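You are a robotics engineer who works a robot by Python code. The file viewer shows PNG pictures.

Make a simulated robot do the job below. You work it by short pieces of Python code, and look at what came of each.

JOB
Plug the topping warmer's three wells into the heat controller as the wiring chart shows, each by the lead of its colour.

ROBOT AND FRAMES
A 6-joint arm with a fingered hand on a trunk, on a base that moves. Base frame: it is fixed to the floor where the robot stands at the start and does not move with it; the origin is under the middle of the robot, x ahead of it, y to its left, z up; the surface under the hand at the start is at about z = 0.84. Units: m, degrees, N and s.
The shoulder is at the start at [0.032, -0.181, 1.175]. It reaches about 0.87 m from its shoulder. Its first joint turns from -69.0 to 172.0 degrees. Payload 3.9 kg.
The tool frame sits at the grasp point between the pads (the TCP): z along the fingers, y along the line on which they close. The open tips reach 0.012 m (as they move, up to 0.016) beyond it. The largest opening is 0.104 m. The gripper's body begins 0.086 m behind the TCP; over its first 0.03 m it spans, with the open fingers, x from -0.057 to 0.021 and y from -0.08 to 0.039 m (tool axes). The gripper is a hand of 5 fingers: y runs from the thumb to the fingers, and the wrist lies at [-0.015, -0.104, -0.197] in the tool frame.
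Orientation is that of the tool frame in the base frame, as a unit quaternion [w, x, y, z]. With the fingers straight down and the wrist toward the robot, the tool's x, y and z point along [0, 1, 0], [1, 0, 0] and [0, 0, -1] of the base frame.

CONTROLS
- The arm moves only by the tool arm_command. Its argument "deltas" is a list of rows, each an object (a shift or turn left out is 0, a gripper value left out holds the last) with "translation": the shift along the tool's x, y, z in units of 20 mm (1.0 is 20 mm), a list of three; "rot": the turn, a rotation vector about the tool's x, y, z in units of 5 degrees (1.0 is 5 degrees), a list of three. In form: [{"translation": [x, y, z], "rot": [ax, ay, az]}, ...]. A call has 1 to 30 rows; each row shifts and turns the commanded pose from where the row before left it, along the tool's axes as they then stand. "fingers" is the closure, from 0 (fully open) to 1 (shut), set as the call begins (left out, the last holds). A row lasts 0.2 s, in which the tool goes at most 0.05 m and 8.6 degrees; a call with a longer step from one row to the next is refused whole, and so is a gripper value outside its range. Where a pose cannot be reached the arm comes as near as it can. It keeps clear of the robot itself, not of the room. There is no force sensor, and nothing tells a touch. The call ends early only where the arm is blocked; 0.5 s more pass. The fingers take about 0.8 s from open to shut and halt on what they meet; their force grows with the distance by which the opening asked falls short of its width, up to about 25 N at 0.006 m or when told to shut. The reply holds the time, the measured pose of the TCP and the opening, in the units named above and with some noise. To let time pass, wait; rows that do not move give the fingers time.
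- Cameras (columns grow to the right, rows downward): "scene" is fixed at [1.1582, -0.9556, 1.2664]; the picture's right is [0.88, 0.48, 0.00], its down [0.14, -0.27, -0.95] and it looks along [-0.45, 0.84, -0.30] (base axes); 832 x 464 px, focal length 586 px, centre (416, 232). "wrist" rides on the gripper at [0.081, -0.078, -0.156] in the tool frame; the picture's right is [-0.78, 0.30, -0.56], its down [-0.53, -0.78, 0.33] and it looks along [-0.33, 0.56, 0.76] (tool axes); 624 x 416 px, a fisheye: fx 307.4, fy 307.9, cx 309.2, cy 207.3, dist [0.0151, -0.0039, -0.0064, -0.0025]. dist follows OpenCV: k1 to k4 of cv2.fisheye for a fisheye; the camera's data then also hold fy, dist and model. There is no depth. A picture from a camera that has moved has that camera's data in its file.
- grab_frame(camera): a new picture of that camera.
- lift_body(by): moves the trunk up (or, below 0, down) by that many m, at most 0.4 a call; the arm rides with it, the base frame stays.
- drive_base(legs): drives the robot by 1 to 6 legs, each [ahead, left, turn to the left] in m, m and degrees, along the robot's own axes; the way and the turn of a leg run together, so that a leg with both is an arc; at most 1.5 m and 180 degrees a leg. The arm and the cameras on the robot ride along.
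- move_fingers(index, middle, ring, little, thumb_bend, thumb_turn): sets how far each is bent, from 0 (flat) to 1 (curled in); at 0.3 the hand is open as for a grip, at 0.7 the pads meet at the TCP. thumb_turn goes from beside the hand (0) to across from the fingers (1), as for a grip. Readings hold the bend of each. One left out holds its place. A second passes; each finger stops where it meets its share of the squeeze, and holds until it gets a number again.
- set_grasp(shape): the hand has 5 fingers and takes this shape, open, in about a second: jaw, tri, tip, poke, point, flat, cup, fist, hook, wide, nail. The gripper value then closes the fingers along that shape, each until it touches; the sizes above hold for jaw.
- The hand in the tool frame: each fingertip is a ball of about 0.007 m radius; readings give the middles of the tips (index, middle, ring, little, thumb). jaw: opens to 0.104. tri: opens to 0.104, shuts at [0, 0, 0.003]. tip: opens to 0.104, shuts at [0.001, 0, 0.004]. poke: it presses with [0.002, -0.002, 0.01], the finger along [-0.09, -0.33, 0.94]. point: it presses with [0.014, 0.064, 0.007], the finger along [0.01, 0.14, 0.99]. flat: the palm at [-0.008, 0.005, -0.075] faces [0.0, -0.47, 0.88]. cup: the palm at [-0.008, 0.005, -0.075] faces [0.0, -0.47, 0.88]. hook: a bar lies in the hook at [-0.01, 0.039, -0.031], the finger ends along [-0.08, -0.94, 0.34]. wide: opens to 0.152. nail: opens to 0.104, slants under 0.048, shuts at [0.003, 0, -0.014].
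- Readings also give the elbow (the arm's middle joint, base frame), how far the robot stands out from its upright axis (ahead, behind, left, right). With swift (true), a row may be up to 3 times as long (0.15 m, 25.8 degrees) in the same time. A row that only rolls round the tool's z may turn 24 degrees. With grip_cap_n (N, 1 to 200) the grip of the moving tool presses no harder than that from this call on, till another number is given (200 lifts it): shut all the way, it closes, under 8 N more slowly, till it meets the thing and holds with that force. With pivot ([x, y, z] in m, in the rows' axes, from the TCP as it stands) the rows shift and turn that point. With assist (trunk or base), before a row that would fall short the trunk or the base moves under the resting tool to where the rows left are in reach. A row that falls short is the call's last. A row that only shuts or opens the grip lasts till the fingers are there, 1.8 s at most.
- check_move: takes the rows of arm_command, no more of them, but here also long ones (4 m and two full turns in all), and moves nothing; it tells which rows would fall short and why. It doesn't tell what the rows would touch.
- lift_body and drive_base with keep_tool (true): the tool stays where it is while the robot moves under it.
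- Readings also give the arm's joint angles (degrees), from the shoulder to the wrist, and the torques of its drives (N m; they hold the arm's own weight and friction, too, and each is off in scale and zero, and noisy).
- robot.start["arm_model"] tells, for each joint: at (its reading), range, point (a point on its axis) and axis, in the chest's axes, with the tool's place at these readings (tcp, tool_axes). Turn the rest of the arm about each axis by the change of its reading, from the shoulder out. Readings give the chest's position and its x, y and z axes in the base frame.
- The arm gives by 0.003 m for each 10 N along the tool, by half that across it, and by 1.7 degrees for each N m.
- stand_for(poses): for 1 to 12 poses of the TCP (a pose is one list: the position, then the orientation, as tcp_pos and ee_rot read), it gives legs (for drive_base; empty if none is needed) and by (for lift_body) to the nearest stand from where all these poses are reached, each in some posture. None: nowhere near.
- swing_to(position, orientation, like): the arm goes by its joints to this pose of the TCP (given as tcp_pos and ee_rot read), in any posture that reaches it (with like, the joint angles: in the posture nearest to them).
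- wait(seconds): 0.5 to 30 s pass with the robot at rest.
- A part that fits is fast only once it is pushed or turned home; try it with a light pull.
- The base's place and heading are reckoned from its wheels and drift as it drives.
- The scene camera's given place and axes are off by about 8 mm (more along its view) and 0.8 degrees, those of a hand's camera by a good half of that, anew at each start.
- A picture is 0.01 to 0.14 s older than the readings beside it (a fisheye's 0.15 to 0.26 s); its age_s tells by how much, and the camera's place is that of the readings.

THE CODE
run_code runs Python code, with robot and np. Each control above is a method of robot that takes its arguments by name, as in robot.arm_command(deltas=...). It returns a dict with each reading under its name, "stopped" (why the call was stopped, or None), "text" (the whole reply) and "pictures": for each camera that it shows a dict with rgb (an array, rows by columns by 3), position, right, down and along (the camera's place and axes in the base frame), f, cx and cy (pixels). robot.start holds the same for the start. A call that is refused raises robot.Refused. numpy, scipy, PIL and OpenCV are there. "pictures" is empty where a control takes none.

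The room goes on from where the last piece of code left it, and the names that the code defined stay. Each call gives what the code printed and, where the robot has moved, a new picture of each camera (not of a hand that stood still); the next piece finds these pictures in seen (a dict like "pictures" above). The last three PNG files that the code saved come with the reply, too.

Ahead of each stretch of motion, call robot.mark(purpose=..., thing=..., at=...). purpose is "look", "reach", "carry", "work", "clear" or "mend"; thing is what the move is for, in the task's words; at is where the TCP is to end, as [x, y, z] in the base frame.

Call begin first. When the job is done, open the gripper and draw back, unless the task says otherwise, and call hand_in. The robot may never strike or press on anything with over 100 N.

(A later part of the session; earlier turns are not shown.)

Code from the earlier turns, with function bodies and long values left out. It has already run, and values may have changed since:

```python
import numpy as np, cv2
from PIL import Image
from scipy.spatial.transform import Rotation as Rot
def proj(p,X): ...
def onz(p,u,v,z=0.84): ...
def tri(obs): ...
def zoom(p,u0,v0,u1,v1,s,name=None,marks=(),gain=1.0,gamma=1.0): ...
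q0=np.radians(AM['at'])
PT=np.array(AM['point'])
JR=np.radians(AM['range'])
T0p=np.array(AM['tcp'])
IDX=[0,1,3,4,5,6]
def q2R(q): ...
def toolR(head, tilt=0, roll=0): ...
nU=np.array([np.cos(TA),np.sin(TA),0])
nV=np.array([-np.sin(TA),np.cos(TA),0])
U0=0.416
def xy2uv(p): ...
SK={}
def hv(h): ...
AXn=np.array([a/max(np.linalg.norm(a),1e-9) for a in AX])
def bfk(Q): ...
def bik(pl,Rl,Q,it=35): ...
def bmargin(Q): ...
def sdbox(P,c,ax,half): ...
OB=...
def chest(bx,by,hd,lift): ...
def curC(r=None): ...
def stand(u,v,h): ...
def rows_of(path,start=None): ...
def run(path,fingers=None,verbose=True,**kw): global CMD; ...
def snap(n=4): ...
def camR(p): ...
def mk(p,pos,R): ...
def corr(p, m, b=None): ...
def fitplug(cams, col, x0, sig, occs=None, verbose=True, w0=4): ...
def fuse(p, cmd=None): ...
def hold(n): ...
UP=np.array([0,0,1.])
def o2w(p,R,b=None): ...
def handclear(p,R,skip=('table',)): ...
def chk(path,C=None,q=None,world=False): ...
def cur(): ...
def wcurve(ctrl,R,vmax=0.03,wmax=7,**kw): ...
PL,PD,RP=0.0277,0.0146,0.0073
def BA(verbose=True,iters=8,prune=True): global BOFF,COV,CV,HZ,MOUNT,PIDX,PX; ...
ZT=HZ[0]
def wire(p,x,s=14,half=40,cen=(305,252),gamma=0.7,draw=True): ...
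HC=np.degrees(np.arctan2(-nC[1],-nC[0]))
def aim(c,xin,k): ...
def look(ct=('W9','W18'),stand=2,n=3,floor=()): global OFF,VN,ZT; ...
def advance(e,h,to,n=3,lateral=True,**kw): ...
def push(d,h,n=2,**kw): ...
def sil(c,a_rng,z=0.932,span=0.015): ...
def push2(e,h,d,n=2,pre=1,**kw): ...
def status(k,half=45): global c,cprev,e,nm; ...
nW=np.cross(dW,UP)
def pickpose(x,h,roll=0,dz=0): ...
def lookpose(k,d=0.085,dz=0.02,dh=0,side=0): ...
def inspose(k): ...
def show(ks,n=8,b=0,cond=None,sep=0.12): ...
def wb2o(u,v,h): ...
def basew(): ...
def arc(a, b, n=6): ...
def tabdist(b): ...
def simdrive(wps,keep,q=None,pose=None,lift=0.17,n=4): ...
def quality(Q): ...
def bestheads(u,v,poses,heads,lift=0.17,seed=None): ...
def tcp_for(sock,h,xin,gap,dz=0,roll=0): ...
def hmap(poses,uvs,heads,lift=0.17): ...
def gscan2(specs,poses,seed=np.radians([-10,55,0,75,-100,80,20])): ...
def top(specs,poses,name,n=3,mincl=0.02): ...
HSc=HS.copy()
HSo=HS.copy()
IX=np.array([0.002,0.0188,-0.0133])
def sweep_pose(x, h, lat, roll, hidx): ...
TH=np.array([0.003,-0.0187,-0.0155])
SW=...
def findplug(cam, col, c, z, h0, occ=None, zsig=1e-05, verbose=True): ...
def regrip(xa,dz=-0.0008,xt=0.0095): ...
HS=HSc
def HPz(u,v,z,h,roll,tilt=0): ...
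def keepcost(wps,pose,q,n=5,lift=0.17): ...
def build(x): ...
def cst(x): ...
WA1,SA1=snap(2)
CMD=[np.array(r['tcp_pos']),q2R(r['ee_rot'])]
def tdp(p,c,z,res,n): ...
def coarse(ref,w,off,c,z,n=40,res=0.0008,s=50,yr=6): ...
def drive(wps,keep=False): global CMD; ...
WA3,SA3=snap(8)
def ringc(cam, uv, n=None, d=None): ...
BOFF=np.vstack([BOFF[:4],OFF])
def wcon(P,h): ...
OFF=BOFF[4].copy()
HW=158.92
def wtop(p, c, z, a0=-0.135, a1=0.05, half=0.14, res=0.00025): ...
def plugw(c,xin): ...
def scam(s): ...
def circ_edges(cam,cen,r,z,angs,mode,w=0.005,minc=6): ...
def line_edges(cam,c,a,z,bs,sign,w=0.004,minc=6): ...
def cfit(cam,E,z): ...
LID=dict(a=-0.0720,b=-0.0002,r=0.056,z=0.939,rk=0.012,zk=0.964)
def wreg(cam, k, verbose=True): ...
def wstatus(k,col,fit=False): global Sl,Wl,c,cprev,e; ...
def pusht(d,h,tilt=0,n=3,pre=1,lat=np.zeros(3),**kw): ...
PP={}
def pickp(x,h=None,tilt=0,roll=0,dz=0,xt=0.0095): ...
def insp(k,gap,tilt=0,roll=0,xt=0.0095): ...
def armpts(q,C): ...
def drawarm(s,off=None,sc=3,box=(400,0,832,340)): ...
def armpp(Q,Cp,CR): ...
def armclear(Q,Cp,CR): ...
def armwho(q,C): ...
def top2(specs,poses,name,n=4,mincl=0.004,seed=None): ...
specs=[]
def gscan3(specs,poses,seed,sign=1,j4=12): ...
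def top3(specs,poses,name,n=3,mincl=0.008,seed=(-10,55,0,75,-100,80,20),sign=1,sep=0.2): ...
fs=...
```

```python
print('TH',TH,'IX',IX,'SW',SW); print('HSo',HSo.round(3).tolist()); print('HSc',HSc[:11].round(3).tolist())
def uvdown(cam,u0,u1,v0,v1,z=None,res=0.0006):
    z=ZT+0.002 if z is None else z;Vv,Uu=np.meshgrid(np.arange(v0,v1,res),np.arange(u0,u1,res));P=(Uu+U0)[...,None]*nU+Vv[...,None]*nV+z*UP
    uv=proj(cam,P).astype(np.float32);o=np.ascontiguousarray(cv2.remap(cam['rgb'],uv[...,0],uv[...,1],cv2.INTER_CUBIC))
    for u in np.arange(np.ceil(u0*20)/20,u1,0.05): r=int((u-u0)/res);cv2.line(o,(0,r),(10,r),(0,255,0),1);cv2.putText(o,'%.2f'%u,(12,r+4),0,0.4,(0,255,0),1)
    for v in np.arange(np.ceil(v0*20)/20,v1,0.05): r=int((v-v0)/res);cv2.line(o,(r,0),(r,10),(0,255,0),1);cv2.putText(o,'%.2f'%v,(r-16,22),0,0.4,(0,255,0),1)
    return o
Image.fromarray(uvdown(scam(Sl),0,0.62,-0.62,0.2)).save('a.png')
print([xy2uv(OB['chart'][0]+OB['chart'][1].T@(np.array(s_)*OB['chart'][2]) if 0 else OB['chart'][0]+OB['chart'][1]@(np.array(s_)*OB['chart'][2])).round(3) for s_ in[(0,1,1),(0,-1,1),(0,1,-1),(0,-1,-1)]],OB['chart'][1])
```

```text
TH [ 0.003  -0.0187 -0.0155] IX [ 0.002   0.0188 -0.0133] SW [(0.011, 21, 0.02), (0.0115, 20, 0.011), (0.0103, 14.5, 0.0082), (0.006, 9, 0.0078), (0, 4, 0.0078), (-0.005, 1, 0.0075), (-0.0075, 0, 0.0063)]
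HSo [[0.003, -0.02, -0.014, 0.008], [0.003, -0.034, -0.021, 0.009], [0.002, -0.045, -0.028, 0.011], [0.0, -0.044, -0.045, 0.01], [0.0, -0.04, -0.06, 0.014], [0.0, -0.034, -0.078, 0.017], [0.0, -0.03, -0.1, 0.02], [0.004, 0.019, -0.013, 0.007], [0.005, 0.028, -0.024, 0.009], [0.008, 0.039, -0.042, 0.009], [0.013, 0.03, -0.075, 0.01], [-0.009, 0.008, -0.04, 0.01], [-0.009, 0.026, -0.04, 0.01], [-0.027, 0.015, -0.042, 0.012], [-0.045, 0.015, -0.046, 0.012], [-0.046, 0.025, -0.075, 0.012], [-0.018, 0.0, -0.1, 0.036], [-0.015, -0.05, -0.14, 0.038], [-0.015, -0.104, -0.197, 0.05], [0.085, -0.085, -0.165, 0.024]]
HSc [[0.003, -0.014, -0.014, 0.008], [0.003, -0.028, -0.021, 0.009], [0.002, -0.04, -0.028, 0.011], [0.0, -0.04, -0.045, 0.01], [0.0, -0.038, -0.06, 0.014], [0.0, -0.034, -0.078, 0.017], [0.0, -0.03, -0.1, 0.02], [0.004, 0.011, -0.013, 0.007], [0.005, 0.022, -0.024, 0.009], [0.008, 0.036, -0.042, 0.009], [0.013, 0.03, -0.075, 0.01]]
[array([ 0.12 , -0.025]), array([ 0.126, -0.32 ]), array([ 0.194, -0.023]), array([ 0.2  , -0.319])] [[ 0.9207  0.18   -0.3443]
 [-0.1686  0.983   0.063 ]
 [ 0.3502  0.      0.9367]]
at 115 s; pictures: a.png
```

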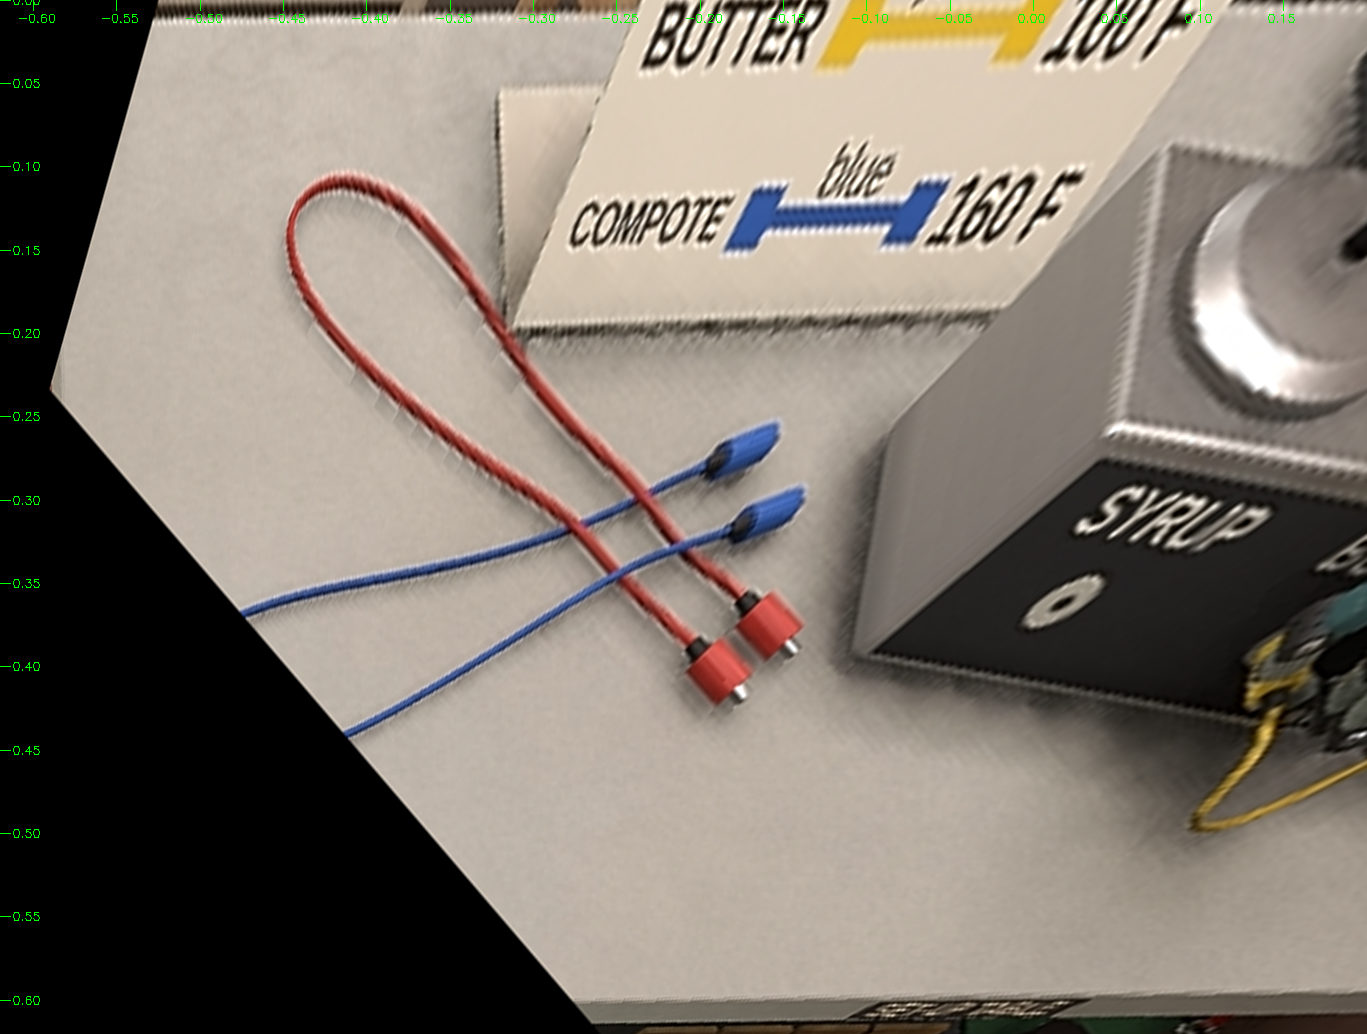

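```python
HS=HSo.copy();HS[18,3]=0.043;HS[19]=[0.085,-0.083,-0.163,0.018];HS[17,3]=0.034
x2=PP['blue2'];hB=99.5
psw=[sweep_pose(x2,hB,*s_) for s_ in((0.011,21,0.02),(0.0103,14.5,0.0082),(0.0,0,0.0063))]
hov=(psw[0][0]+0.10*UP-0.05*hv(hB)+0.03*nU,toolR(hB+3,0,21))
hd=np.arange(-100,-141,-3)
print('pick');hmap(psw+[hov],[(0.915,v) for v in(-0.15,-0.2,-0.25,-0.3,-0.35)],hd)
def ridepose(pose,frm,to):
    # the pose that the hand must have at stand frm to be at pose after riding to stand to
    A=stand(*frm);B=stand(*to);Rz=Rot.from_euler('z',A[2]-B[2],degrees=True).as_matrix()
    return Rz@(pose[0]-np.r_[B[:2],0])+np.r_[A[:2],0],Rz@pose[1]
SB=(0.915,-0.25,-119)
hov=HPz(0.40,-0.20,1.0,103,21)
h0=ridepose(hov,basew(),SB);print(xy2uv(h0[0]))
p0,R0=cur();path=wcurve([p0-0.035*R0[:,2]-0.005*hv(HW),p0-0.10*R0[:,2]-0.02*hv(HW),h0[0]],h0[1],vmax=0.035,rs=(0.3,1));qs=chk(path)
print([round(handclear(*o2w(*x))[0],3) for x in path])
q=simdrive([tuple(basew()),(0.935,0.13,-102),SB],False,q=qs[-1],n=3)
```

```text
pick
           -100 -103 -106 -109 -112 -115 -118 -121 -124 -127 -130 -133 -136 -139
 0.92 -0.15    .    .    .    .    .    .    .    .    8    7    6    4    0    . [-16.  75.  87. -94.  86.  39.]
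 0.92 -0.20    .    .    .    .    .    .    .    .    .    .    7    6    5    2 [-12.  72.  88. -98.  90.  35.]
 0.92 -0.25    .    .    .    .    .    .    .    .    .    .    .    3    6    5 [  -9.   69.   89. -102.   94.   30.]
 0.92 -0.30    .    .    .    .    .    .    .    .    .    .    .    .    .    6 [-18.  77.  89. -95.  86.  26.]
 0.92 -0.35    .    .    .    .    .    .    .    .    .    .    .    .    .    . [-144.   99.   99.   83.   63. -114.]
[0.4944 0.2793]
n 10 margin 26 arm 0.111 ik 0.1415 hand 0.007 warmer #10 at row 0 end [-40.  96. 107. -81.  71.  62.]
[np.float64(0.007), np.float64(0.016), np.float64(0.025), np.float64(0.033), np.float64(0.043), np.float64(0.053), np.float64(0.061), np.float64(0.068), np.float64(0.077), np.float64(0.08)]
base [0.96 0.39] -91 gap 0.360 hand [0.601 0.133 0.966] h 133 [-40.  96. 107. -81.  71.  62.] m 26 e 0.000 arm 0.23 hand 0.152
base [0.95 0.26] -96 gap 0.356 hand [0.572 0.037 0.966] h 128 [-40.  96. 107. -81.  71.  62.] m 26 e 0.000 arm 0.22 hand 0.138
base [0.94 0.13] -102 gap 0.338 hand [ 0.533 -0.055  0.966] h 122 [-40.  96. 107. -81.  71.  62.] m 26 e 0.000 arm 0.20 hand 0.116
base [0.94 0.  ] -108 gap 0.344 hand [ 0.523 -0.142  0.966] h 116 [-40.  96. 107. -81.  71.  62.] m 26 e 0.000 arm 0.22 hand 0.121
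base [ 0.93 -0.12] -113 gap 0.337 hand [ 0.504 -0.227  0.966] h 110 [-40.  96. 107. -81.  71.  62.] m 26 e 0.000 arm 0.26 hand 0.153
base [ 0.92 -0.25] -119 gap 0.318 hand [ 0.477 -0.31   0.966] h 105 [-40.  96. 107. -81.  71.  62.] m 26 e 0.000 arm 0.26 hand 0.204
at 115 s; pictures: none, as the robot has not moved
```

```python
hov=(psw[0][0]+0.07*UP-0.02*hv(hB),toolR(hB,0,15))
up2=(psw[2][0]+0.12*UP+0.08*nU,toolR(hB+10,0,5))
fs=[(u,v,h,l) for u in(0.915,0.94) for v in np.arange(-0.5,0.2,0.025) for h in range(-160,-85,2) for l in(0.17,0.13,0.09)]
top3(fs,[psw[2],psw[1],psw[0],hov,up2],'blue2 all',n=6,sep=0.08)
for tl in(6,12):
    def sweep_pose2(x,h,lat,roll,hidx,tilt=tl):
        R=toolR(h,tilt,roll);yv=toolR(h)[:,1];p=np.array([x[0],x[1],0])-0.0065*hv(h)-lat*yv-R@TH*[1,1,0];p[2]=ZT+hidx-(R@IX)[2];return p,R
    ps_=[sweep_pose2(x2,hB,*s_) for s_ in((0.0,0,0.0063),(0.0103,14.5,0.0082),(0.011,21,0.02))]
    top3(fs,ps_+[(ps_[2][0]+0.07*UP-0.02*hv(hB),toolR(hB,tl,15)),(ps_[0][0]+0.12*UP+0.08*nU,toolR(hB+10,tl,5))],'tilt %d'%tl,n=4,sep=0.08)
```

```text
blue2 all hand 0.025 warmer 10
   u0.915 v-0.02 h-112 l0.17 [12. 24. 32. 20. 17.] chart 21 0.041 [  21.   50.   25. -123.  103.    8.]
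   u0.940 v-0.15 h-124 l0.17 [10. 21. 29. 16. 17.] chart 21 0.051 [  24.   49.   23. -133.  105.   -2.]
   u0.940 v-0.30 h-138 l0.17 [10. 19. 26. 13. 15.] chart 21 0.063 [  28.   48.   22. -145.  105.  -15.]
   u0.915 v-0.40 h-148 l0.17 [10. 18. 25. 11. 13.] chart 27 0.066 [  28.   47.   26. -150.  105.  -21.]
   u0.915 v0.13 h-100 l0.09 [ 5. 18. 24. 11.  9.] chart 21 0.036 [  34.   57.   17. -123.  109.   14.]
tilt 6 hand 0.030 warmer 10
   u0.915 v-0.02 h-110 l0.17 [11. 23. 29. 18. 16.] chart 21 0.045 [  20.   51.   25. -125.  104.   12.]
   u0.940 v-0.12 h-120 l0.17 [10. 21. 27. 15. 15.] chart 21 0.052 [  23.   50.   24. -135.  105.    4.]
   u0.940 v-0.35 h-142 l0.17 [10. 18. 24. 10. 13.] chart 24 0.07 [  31.   47.   22. -153.  104.  -15.]
   u0.940 v-0.25 h-132 l0.17 [ 9. 19. 26. 13. 14.] chart 21 0.059 [  22.   49.   30. -140.  106.   -4.]
tilt 12 hand 0.034 warmer 9
   u0.915 v-0.02 h-108 l0.17 [10. 21. 27. 15. 15.] chart 21 0.048 [  19.   51.   25. -129.  105.   16.]
   u0.940 v-0.35 h-140 l0.17 [10. 18. 24. 10. 12.] chart 21 0.071 [  25.   48.   29. -152.  105.   -9.]
   u0.940 v-0.12 h-118 l0.17 [ 9. 19. 26. 13. 15.] chart 21 0.055 [  21.   50.   25. -137.  106.    8.]
   u0.940 v-0.25 h-130 l0.17 [ 8. 19. 26. 12.  9.] chart 21 0.061 [  19.   50.   33. -141.  107.    2.]
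at 115 s; pictures: none, as the robot has not moved
```

```python
SB=(0.92,-0.06,-115.5)
hd=np.arange(-105,-127,-2)
H1=HPz(0.345,-0.195,0.985,101,17)
for ps in(psw[2],psw[0],H1): hmap([ps],[SB[:2]],hd)
h0=ridepose(H1,basew(),SB);print(xy2uv(h0[0]))
p0,R0=cur();path=wcurve([p0-0.035*R0[:,2]-0.004*hv(HW),p0-0.09*R0[:,2]-0.02*hv(HW),h0[0]],h0[1],vmax=0.035,rs=(0.35,1));qs=chk(path)
print([round(float(handclear(*o2w(*x))[0]),3) for x in path]);print(np.degrees(qs[:,IDX]).round())
q=simdrive([tuple(basew()),(0.935,0.23,-100),SB],False,q=qs[-1],n=3)
```

```text
-105 -107 -109 -111 -113 -115 -117 -119 -121 -123 -125
 0.92 -0.06    8    7    6    5    4    2    0    .    .    .    . [ -6.  59.  34. -97.  98.  10.]
           -105 -107 -109 -111 -113 -115 -117 -119 -121 -123 -125
 0.92 -0.06    7   14   19   22   25   27   28   25   23   21   19 [  -4.   58.   61. -109.   86.   26.]
           -105 -107 -109 -111 -113 -115 -117 -119 -121 -123 -125
 0.92 -0.06    .    .    .    .    .    .   15   13    8    4    1 [ -9.  75.  76. -90.  94.  38.]
[0.523  0.1178]
n 9 margin 27 arm 0.110 ik 0.0093 hand 0.007 warmer #10 at row 0 end [-36.  96.  79. -64.  72.  34.]
[0.007, 0.017, 0.03, 0.042, 0.052, 0.063, 0.075, 0.087, 0.096]
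[[  -1.   62.   61. -119.   86.   -1.]
 [  -7.   67.   67. -113.   85.    4.]
 [ -12.   72.   72. -105.   85.   11.]
 [ -13.   74.   73. -101.   86.   16.]
 [ -13.   75.   73.  -97.   88.   21.]
 [ -14.   77.   73.  -92.   88.   27.]
 [ -16.   79.   74.  -86.   87.   32.]
 [ -24.   86.   76.  -76.   82.   35.]
 [ -36.   96.   79.  -64.   72.   34.]]
base [0.95 0.43] -90 gap 0.356 hand [0.497 0.055 0.985] h 127 [-36.  96.  79. -64.  72.  34.] m 30 e 0.000 arm 0.20 hand 0.084
base [0.95 0.33] -95 gap 0.351 hand [ 0.461 -0.003  0.985] h 121 [-36.  96.  79. -64.  72.  34.] m 30 e 0.000 arm 0.19 hand 0.069
base [0.94 0.23] -100 gap 0.338 hand [ 0.421 -0.057  0.985] h 116 [-36.  96.  79. -64.  72.  34.] m 30 e 0.000 arm 0.19 hand 0.052
base [0.94 0.13] -105 gap 0.342 hand [ 0.401 -0.107  0.985] h 111 [-36.  96.  79. -64.  72.  34.] m 30 e 0.000 arm 0.20 hand 0.049
base [0.93 0.04] -110 gap 0.337 hand [ 0.376 -0.154  0.985] h 106 [-36.  96.  79. -64.  72.  34.] m 30 e 0.000 arm 0.19 hand 0.056
base [ 0.92 -0.06] -116 gap 0.323 hand [ 0.348 -0.2    0.985] h 101 [-36.  96.  79. -64.  72.  34.] m 30 e 0.000 arm 0.17 hand 0.087
at 115 s; pictures: none, as the robot has not moved
```

```python
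SB=(0.92,-0.05,-115)
H1=HPz(0.325,-0.195,0.975,100,12)
for ps in(psw[2],H1): hmap([ps],[SB[:2]],hd)
h0=ridepose(H1,basew(),SB);print(xy2uv(h0[0]))
p0,R0=cur();path=wcurve([p0-0.035*R0[:,2]-0.004*hv(HW),p0-0.09*R0[:,2]-0.02*hv(HW),h0[0]],h0[1],vmax=0.035,rs=(0.35,1));qs=chk(path)
print([round(float(handclear(*o2w(*x))[0]),3) for x in path]);print(np.degrees(qs[:,IDX]).round())
q=simdrive([tuple(basew()),(0.935,0.23,-98),SB],False,q=qs[-1],n=3)
print(robot.check_move(deltas=rows_of(path))['text'][:400])
```

```text
-105 -107 -109 -111 -113 -115 -117 -119 -121 -123 -125
 0.92 -0.05    7    6    4    3    1    0    .    .    .    .    . [ -2.  58.  32. -99.  99.  10.]
           -105 -107 -109 -111 -113 -115 -117 -119 -121 -123 -125
 0.92 -0.05    .    .    .    4   15   11    7    3    0    .    . [ -8.  74.  65. -88.  97.  31.]
[0.5071 0.1028]
n 9 margin 12 arm 0.111 ik 0.0000 hand 0.007 warmer #10 at row 0 end [ -0.  70.  65. -95. 103.  32.]
[0.007, 0.017, 0.03, 0.04, 0.047, 0.054, 0.062, 0.07, 0.078]
[[  -1.   62.   61. -119.   86.   -1.]
 [  -7.   67.   67. -112.   85.    4.]
 [ -10.   71.   71. -106.   87.   10.]
 [  -8.   71.   69. -104.   90.   14.]
 [  -6.   70.   68. -102.   94.   18.]
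 [  -3.   70.   66. -100.   98.   22.]
 [  -1.   69.   64.  -99.  101.   26.]
 [  -0.   69.   64.  -97.  102.   30.]
 [  -0.   70.   65.  -95.  103.   32.]]
base [0.95 0.43] -89 gap 0.355 hand [0.477 0.041 0.979] h 126 [ -0.  70.  65. -95. 103.  32.] m 12 e 0.000 arm 0.18 hand 0.067
base [0.95 0.33] -94 gap 0.350 hand [ 0.444 -0.021  0.979] h 121 [ -0.  70.  65. -95. 103.  32.] m 12 e 0.000 arm 0.17 hand 0.054
base [0.94 0.23] -98 gap 0.338 hand [ 0.407 -0.08   0.979] h 117 [ -0.  70.  65. -95. 103.  32.] m 12 e 0.000 arm 0.18 hand 0.043
base [0.94 0.14] -104 gap 0.342 hand [ 0.383 -0.12   0.979] h 111 [ -0.  70.  65. -95. 103.  32.] m 12 e 0.000 arm 0.18 hand 0.038
base [0.93 0.04] -109 gap 0.337 hand [ 0.356 -0.157  0.979] h 106 [ -0.  70.  65. -95. 103.  32.] m 12 e 0.000 arm 0.16 hand 0.056
base [ 0.92 -0.05] -115 gap 0.323 hand [ 0.324 -0.192  0.979] h 100 [ -0.  70.  65. -95. 103.  32.] m 12 e 0.000 arm 0.14 hand 0.083
every row is in reach
fingertips at the last pose, as now bent (base frame): [[0.952, -0.078, 0.986], [0.958, -0.089, 1.033], [0.97, -0.102, 1.041], [0.977, -0.11, 1.046], [0.935, -0.094, 0.993]]
at 115 s; pictures: scene, wrist
```

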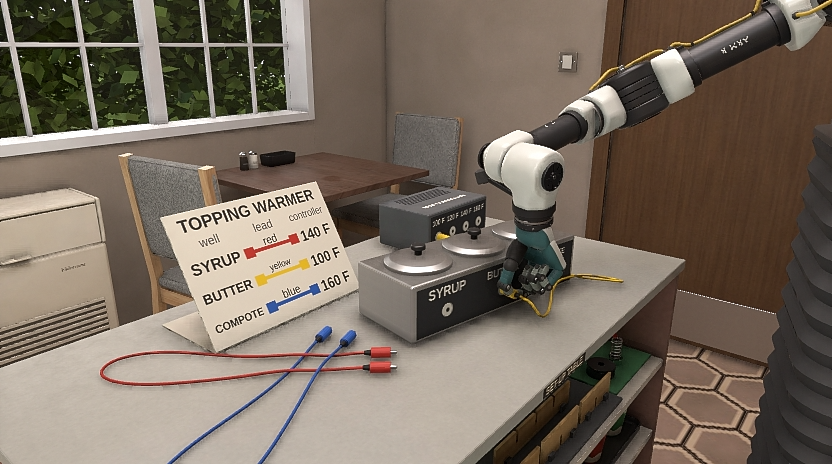

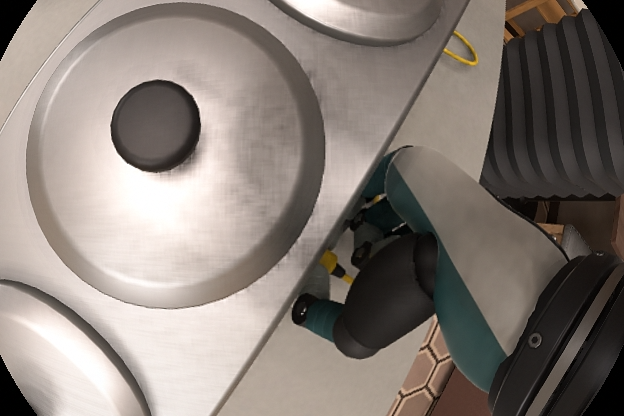

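```python
SB=(0.915,-0.09,-118)
H1=HPz(0.325,-0.195,0.975,100,12)
for ps in(psw[2],H1): hmap([ps],[SB[:2]],hd)
h0=ridepose(H1,basew(),SB)
robot.mark(purpose='clear',thing='let go of the yellow plug in BUTTER',at=h0[0].round(3).tolist())
r=pusht(0.002,HW,0,n=1,pre=0,fingers=1,grip_cap_n=10)
r=run(hold(3),fingers=0.74,grip_cap_n=200);print(r['fingertips'])
p0,R0=cur();path=wcurve([p0-0.035*R0[:,2]-0.004*hv(HW),p0-0.09*R0[:,2]-0.02*hv(HW),h0[0]],h0[1],vmax=0.035,rs=(0.35,1));qs=chk(path)
if r['opening']>0.02 and bmargin(qs).min()>8:
    r=run(path,fingers=0.74)
WC1,SC1=snap(6);cC1=corr(fuse(WC1,CMD),MOUNT,OFF)
zoom(SC1,470,255,640,335,9,'a.png');Image.fromarray(WC1['rgb']).resize((1248,832),Image.BICUBIC).save('b.png')
```

```text
-105 -107 -109 -111 -113 -115 -117 -119 -121 -123 -125
 0.92 -0.09   15   14   13   12   11   10    9    7    5    4    1 [-17.  61.  40. -87.  94.  11.]
           -105 -107 -109 -111 -113 -115 -117 -119 -121 -123 -125
 0.92 -0.09    .    .    .    .    .    .   14   11    7    3    0 [-11.  75.  69. -87.  96.  31.]
t 116.2 stop None tcp [ 0.8867 -0.1165  0.8686] err mm [ 1.5 -1.6 -0.1] rot err [ 0.05  0.02 -0.09] open 0.0079
   joints [1.7, 60.1, 0.0, 57.3, -121.9, 85.5, -3.1] tq [6.03, 16.98, 0.62, 1.33, 0.08, 0.1, 0.15]
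t 117.9 stop None tcp [ 0.8849 -0.1166  0.8652] err mm [-0.3 -1.7 -3.5] rot err [0.2  0.02 0.03] open 0.0273
   joints [1.7, 60.1, 0.0, 57.2, -122.0, 85.5, -3.1] tq [6.55, 16.69, 0.88, 2.34, 0.79, 0.23, 0.06]
[[0.0017, 0.0206, -0.0141], [-0.0076, -0.0046, -0.0473], [-0.0258, -0.0068, -0.0564], [-0.0356, -0.0078, -0.0615], [0.0021, -0.0204, -0.0145]]
n 9 margin 16 arm 0.110 ik 0.0000 hand 0.005 warmer #10 at row 0 end [ -7.  74.  69. -90.  99.  31.]
t 120.2 stop None tcp [ 0.9513 -0.0772  0.9756] err mm [-0.8 -2.2 -1.1] rot err [0.41 0.15 0.25] open 0.0273
   joints [-6.2, 73.0, 0.0, 69.1, -91.2, 99.9, 31.4] tq [5.45, 16.92, 0.8, 0.99, 1.09, 0.43, 0.05]
at 120 s; pictures: scene, wrist, a.png, b.png
```

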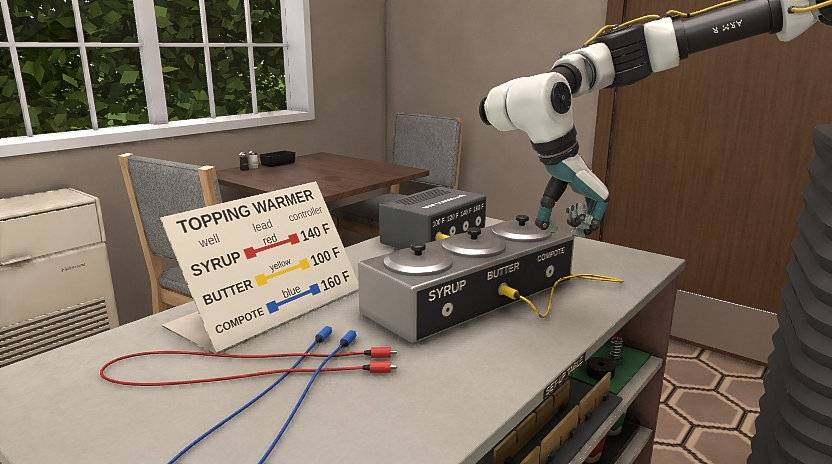

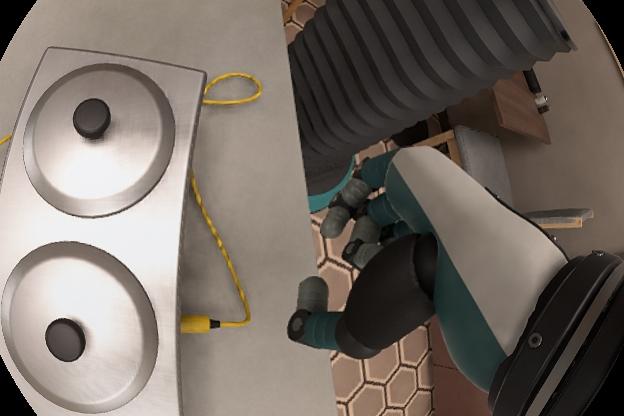

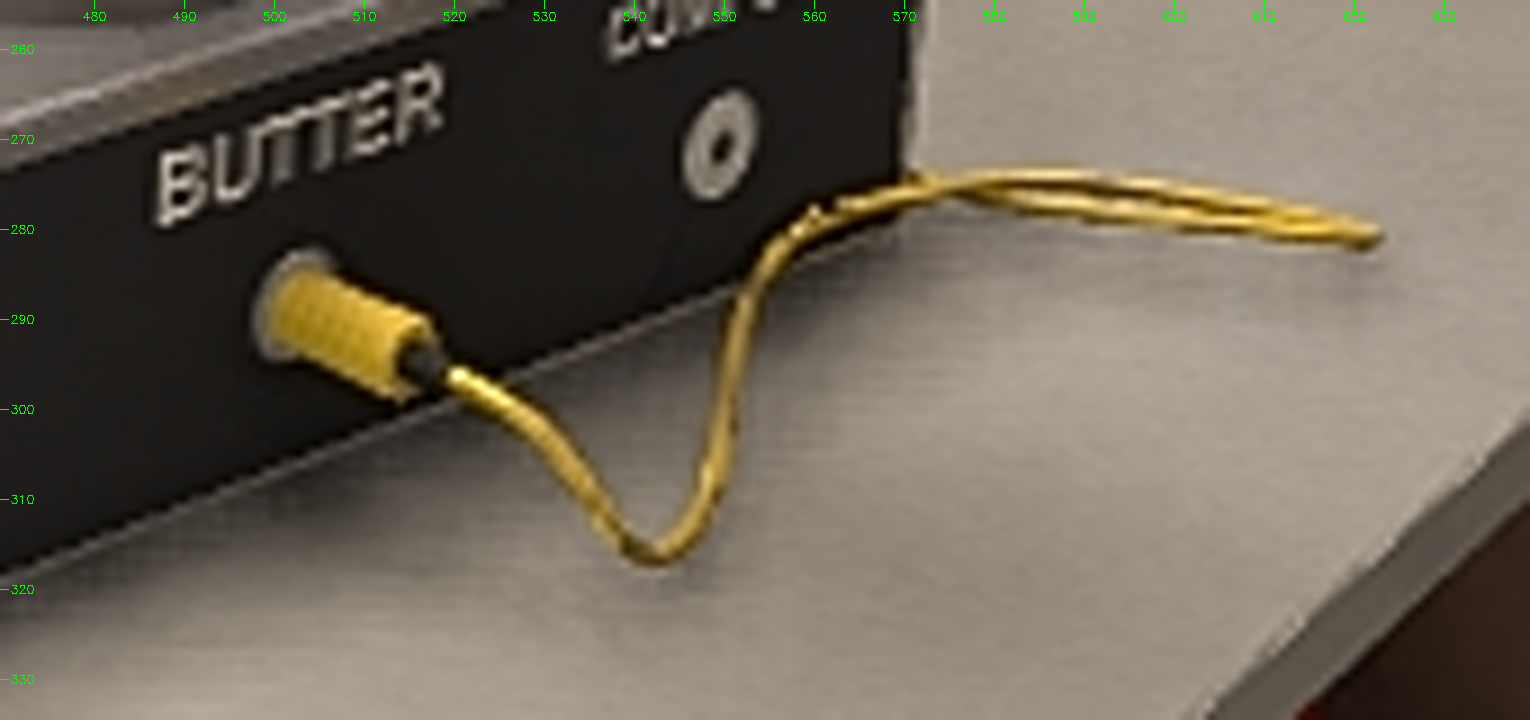

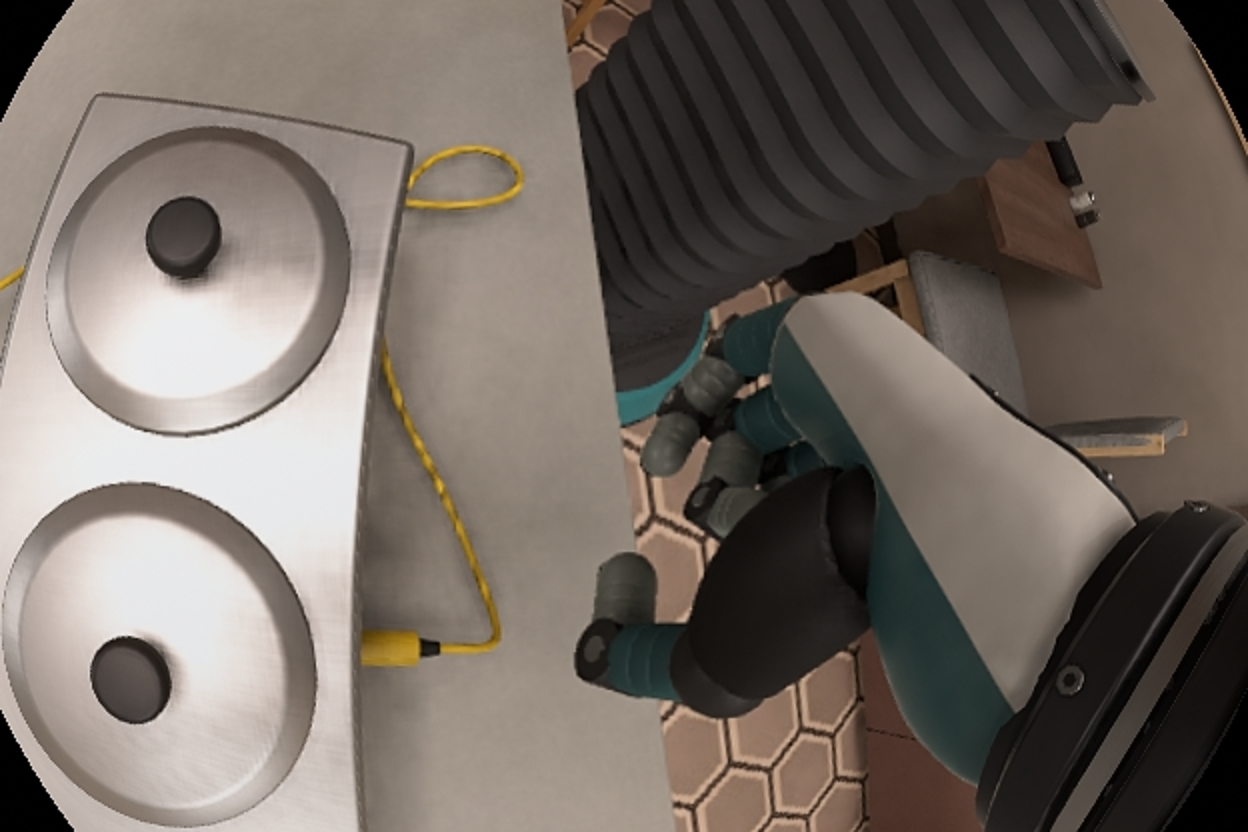

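```python
cC1=wreg(cC1,'butter')
def seated(cams,k,col,occs=None):
    h=HC if k[0]=='1' else HW;c_=SK[k]-hv(h)*(PL/2-0.001)
    x=fitplug(cams,col,[*c_,h,0,0,PL,PD],[.002,.002,.001,1,1,.01,1e-5,1e-5],occs,False);d=x[:3]-SK[k]
    print(k,'front face gap %.1f lat %.1f up %.1f mm yaw %.1f pitch %.1f'%(-1000*(d@hv(h)+PL/2),1000*d@hv(h+90),1000*d[2],x[3]-h,x[4]));return x
xs=seated([cC1,scam(SC1)],'butter','y',[lambda x:x[0]<186,None])
Image.fromarray(np.hstack([wire(cC1,xs,14,28,cen=proj(cC1,xs[:3])),wire(scam(SC1),xs,14,28,cen=proj(CV['S'],xs[:3]))])).save('a.png')
for a,b in(((248,317),(542,316)),((261,90),(622,281)),((193,175),(553,286))): print(tri([(cC1,*a),(scam(SC1),*b)]))
robot.mark(purpose='reach',thing='blue lead, the plug whose lead lies on top',at=psw[2][0].round(3).tolist())
r=drive([(0.935,0.22,-99),SB])
WC2,SC2=snap(6);Image.fromarray(WC2['rgb']).resize((1248,832),Image.BICUBIC).save('b.png')
```

```text
wreg n -2.0 d 1.5 z 1.5 44 77 0.0999976885022319
butter front face gap -0.1 lat -0.8 up 0.5 mm yaw 1.1 pitch -0.1
(array([ 0.9167, -0.1166,  0.8568]), [array([ 3. , -2.4]), array([-2.4,  0.1])])
(array([1.0014, 0.1118, 0.851 ]), [array([ 0., -0.]), array([-0.,  0.])])
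(array([0.8999, 0.0259, 0.8525]), [array([-2.4,  1.7]), array([ 1.6, -0.3])])
[[0.302, -0.065, -14.188], [0.312, 0.018, -19.0]]
t 124.8 stopped None tcp [0.7172, -0.3581, 0.9739] q [-0.068, 0.619, 0.778, -0.078] open 0.0273
 joints [-6.6, 73.3, 0.0, 69.2, -90.8, 99.5, 31.3] base [1.3197, -0.3414, -115.2] trunk [-0.451, 0.006]
base [   0.9178   -0.0881 -117.4121] hand [ 0.3261 -0.2007]
at 125 s; pictures: scene, wrist, a.png, b.png
```

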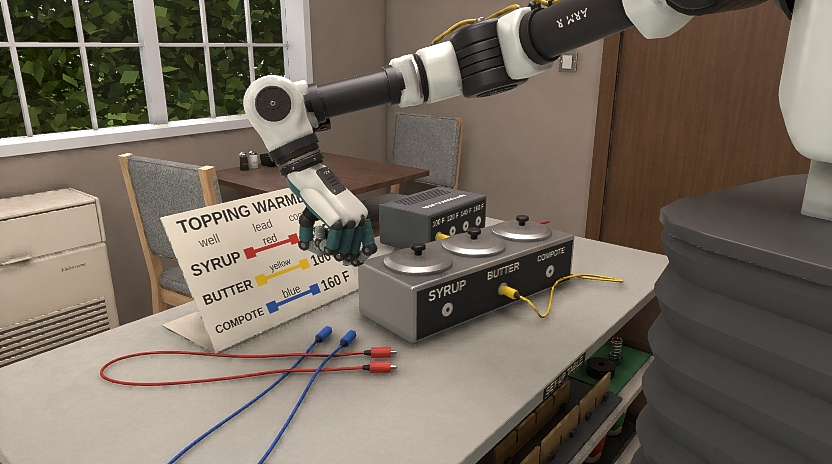

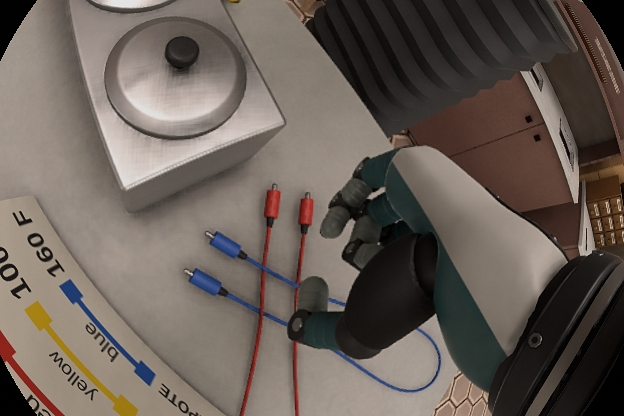

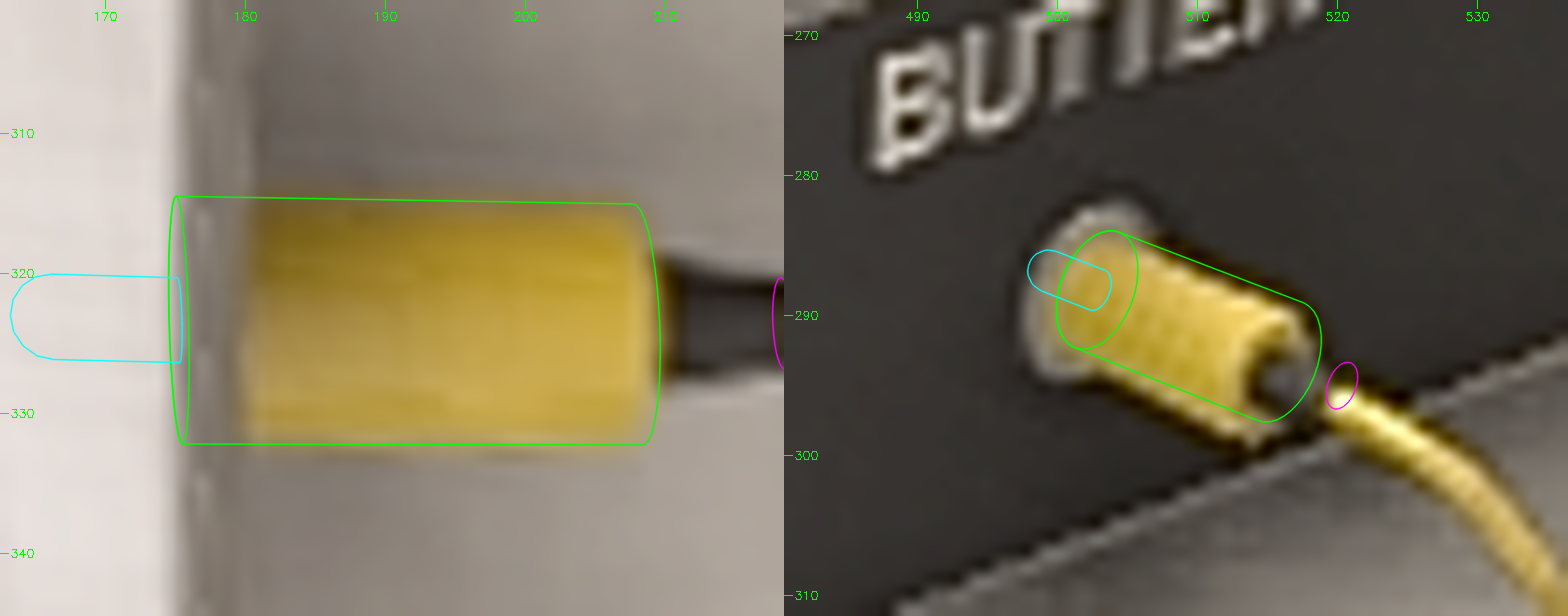

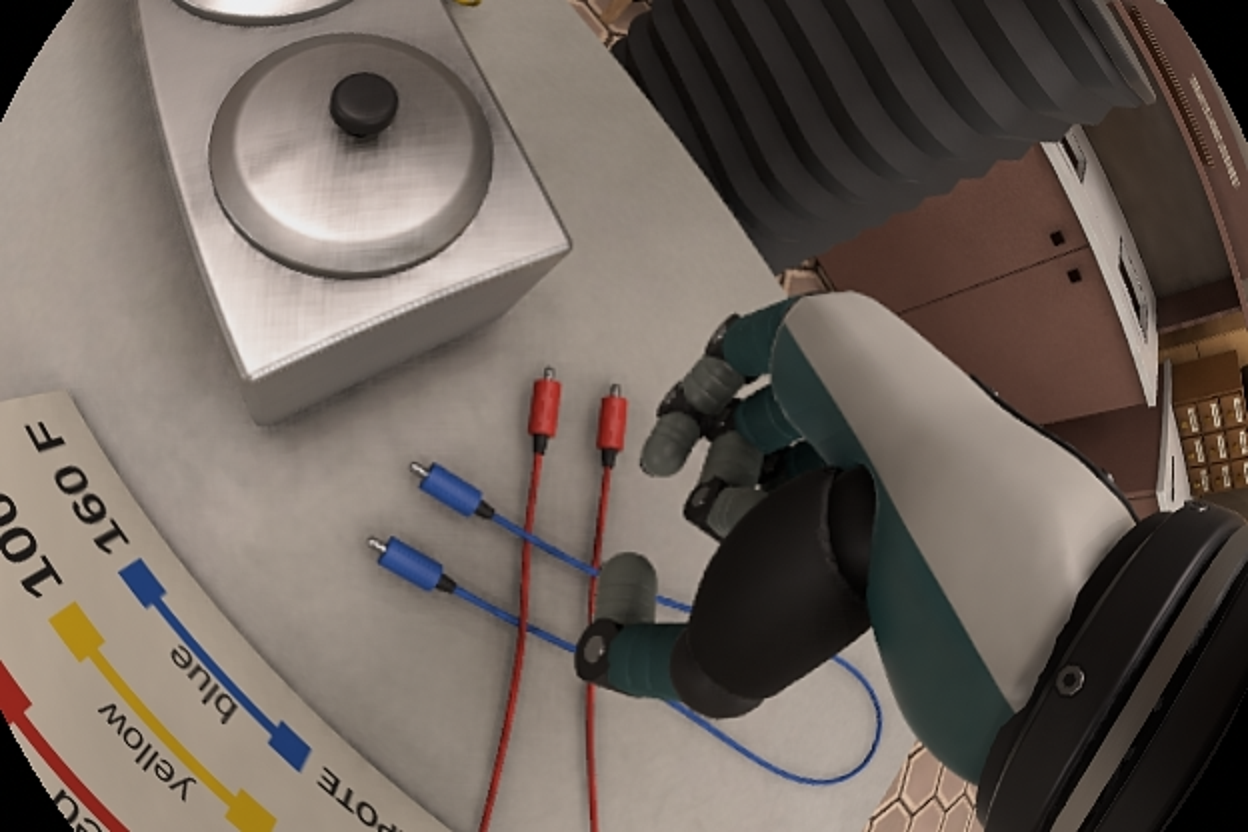

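```python
def rigid(A,B,w=None):
    A=np.array(A)[:,:2];B=np.array(B)[:,:2];w=np.ones(len(A)) if w is None else np.array(w,float);a=np.average(A,0,w);b=np.average(B,0,w)
    H=((A-a)*w[:,None]).T@(B-b);th=np.arctan2(H[0,1]-H[1,0],H[0,0]+H[1,1]);R=np.array([[np.cos(th),-np.sin(th)],[np.sin(th),np.cos(th)]]);t=b-R@a
    print('rigid yaw %.2f shift'%np.degrees(th),((b-a)*1000).round(1),'res',((A@R.T+t-B)*1000).round(1).tolist());return th,R,t
def newoff(th,R,t):
    c_=np.array([0.7,0]);return np.r_[R@(c_+OFF[:2])+t-c_,OFF[2]+th]
c0=corr(fuse(WC2),MOUNT,OFF)
pix=dict(blue2=(226,245),blue1=(205,282),redA=(272,203.5),redB=(306,212))
def plugs(cam,keys,pix=None):
    out={}
    for k in keys:
        c_=onz(cam,*pix[k],ZT+PD/2) if pix else PP[k][:3];out[k]=findplug(cam,k[0],c_,ZT+PD/2,PP[k][3],verbose=False);print(k,out[k][:4].round(4),xy2uv(out[k][:3]).round(4))
    return out
F_=plugs(c0,pix,pix)
kn=onz(c0,182,51,0.964);lid0=SK['syrup']+LID['a']*nW
cw0=wreg(mk(c0,c0['position']+(lid0-kn)*[1,1,0],camR(c0)),'syrup');dl=cw0['position']-c0['position'];print(dl)
th,R_,t_=rigid([F_[k][:3] for k in pix]+[lid0-dl],[PP[k][:3] for k in pix]+[lid0],[1,1,1,1,4])
OFF=newoff(th,R_,t_);cC2=corr(fuse(WC2),MOUNT,OFF);print(basew());F_=plugs(cC2,pix,pix)
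Image.fromarray(uvdown(cC2,0.1,0.62,-0.6,0.1,res=0.0005)).save('a.png')
Image.fromarray(np.hstack([wire(cC2,F_[k],12,24,cen=pix[k]) for k in('blue2','blue1','redA')])).save('b.png')
cs_=np.array([OB['chart'][0]+OB['chart'][1]@(np.array(s_)*OB['chart'][2]) for s_ in[(1,1,1),(1,-1,1),(1,1,-1),(1,-1,-1)]]);print(proj(cC2,cs_),proj(CV['S'],cs_))
```

```text
blue2 [  0.6873  -0.3158   0.8482 100.2397] [ 0.3205 -0.1725]
blue1 [  0.6475  -0.3229   0.8482 100.1554] [ 0.2828 -0.1873]
redA [ 0.7523 -0.3257  0.8482 31.7885] [ 0.3861 -0.1691]
redB [ 0.7733 -0.3598  0.8482 31.0831] [ 0.4135 -0.1985]
wreg n 1.1 d 1.5 z -0.7 28 26 0.1943166286619679
[-0.0004  0.0051 -0.0007]
rigid yaw -1.05 shift [-1.8  4.9] res [[-0.1, 0.5], [-0.2, 0.8], [0.5, 0.3], [0.4, 0.1], [-0.1, -0.4]]
[   0.9153   -0.0942 -118.464 ]
blue2 [ 0.6845 -0.3103  0.8482 99.1715] [ 0.3166 -0.1676]
blue1 [ 0.6445 -0.3166  0.8482 99.1134] [ 0.2787 -0.1817]
redA [ 0.7493 -0.3213  0.8482 30.7429] [ 0.3823 -0.1655]
redB [ 0.7696 -0.3558  0.8482 30.0323] [ 0.4091 -0.1953]
[[-91.5596 208.0699]
 [275.4063 597.5312]
 [ 42.065  197.7668]
 [242.1158 422.6784]] [[327.9775 178.0887]
 [170.696  213.4559]
 [360.9484 292.2207]
 [215.3576 356.8102]]
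at 125 s; pictures: a.png, b.png
```

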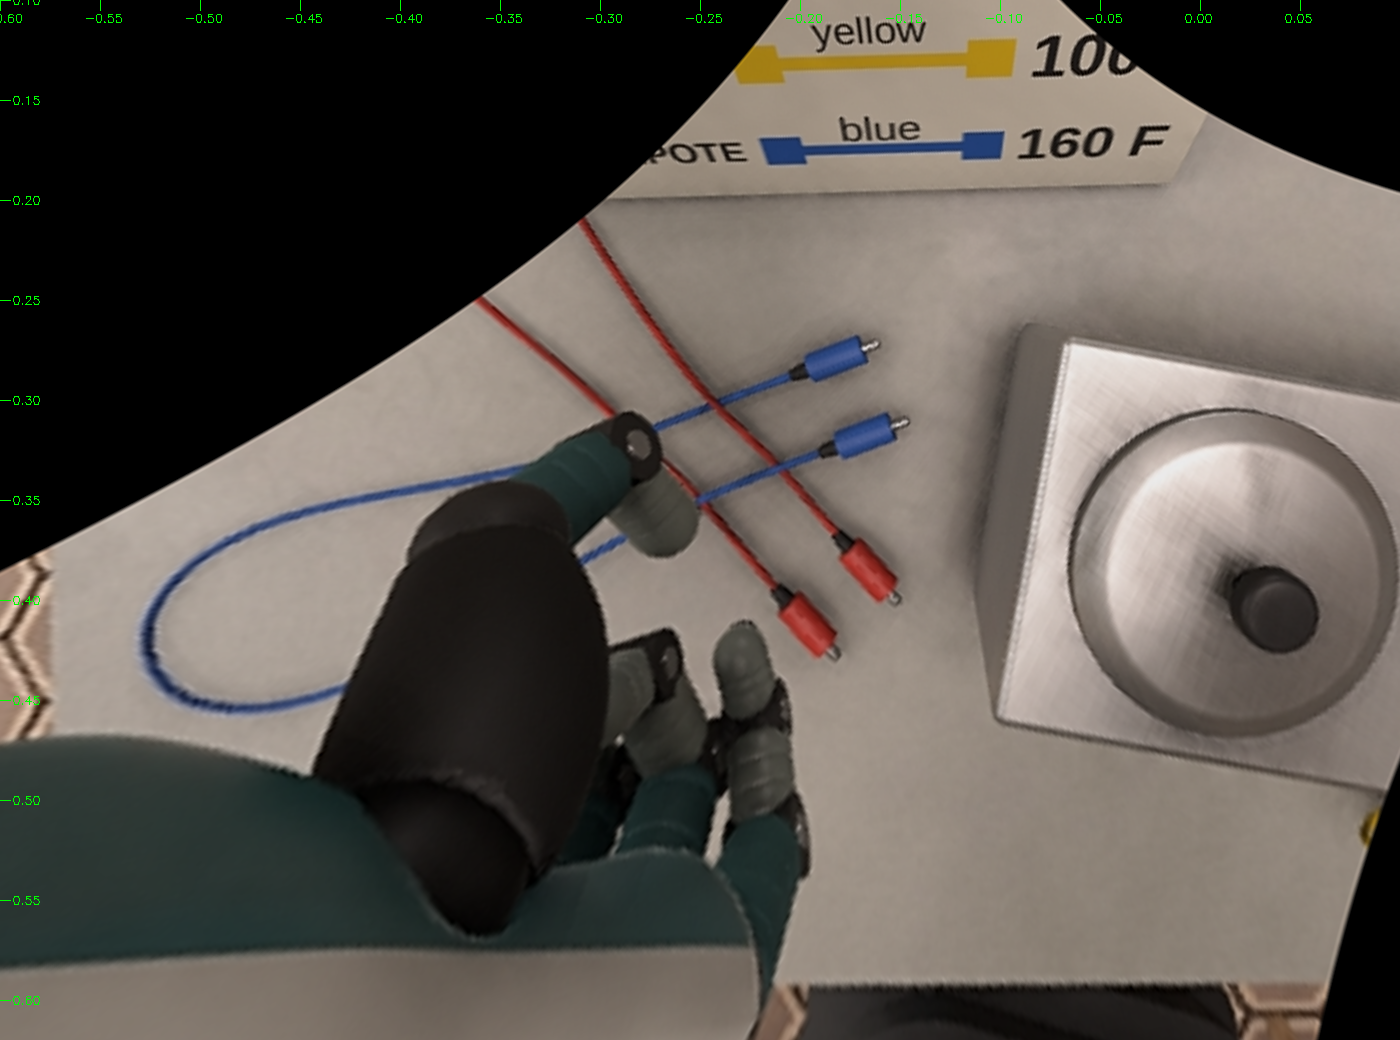

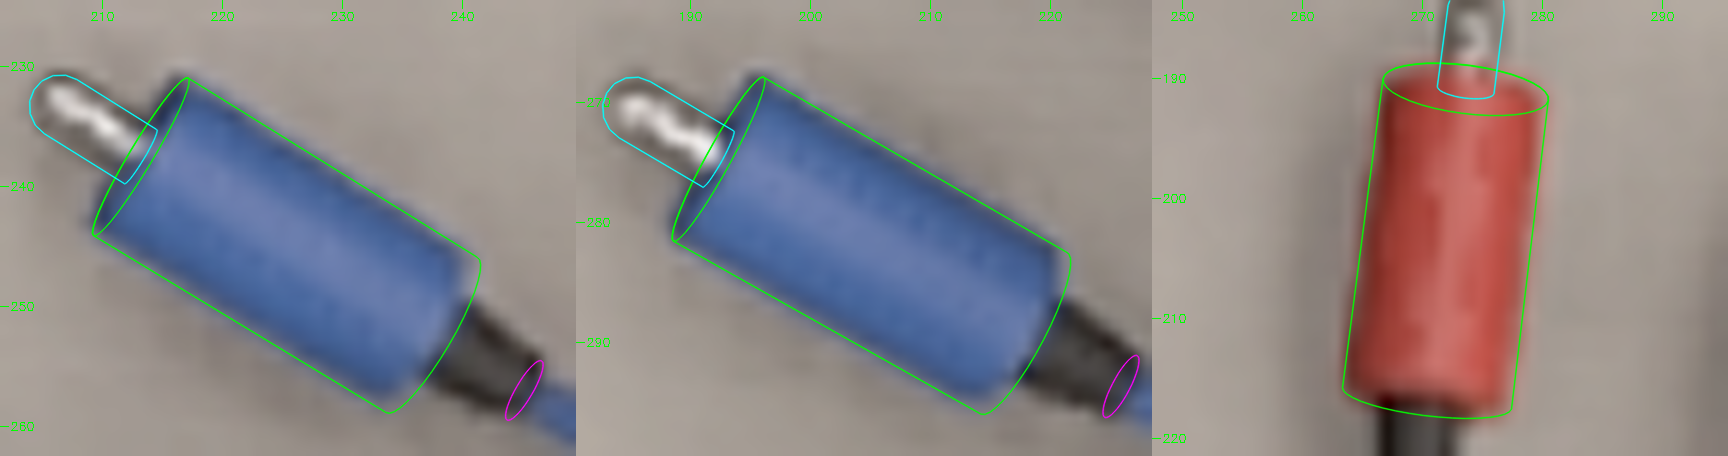

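```python
W_,S_=snap(12)
zoom(W_,240,250,320,335,12,'a.png',gamma=0.8);zoom(S_,270,335,370,385,15,'b.png',gamma=0.9);
```

```text
at 125 s; pictures: a.png, b.png
```

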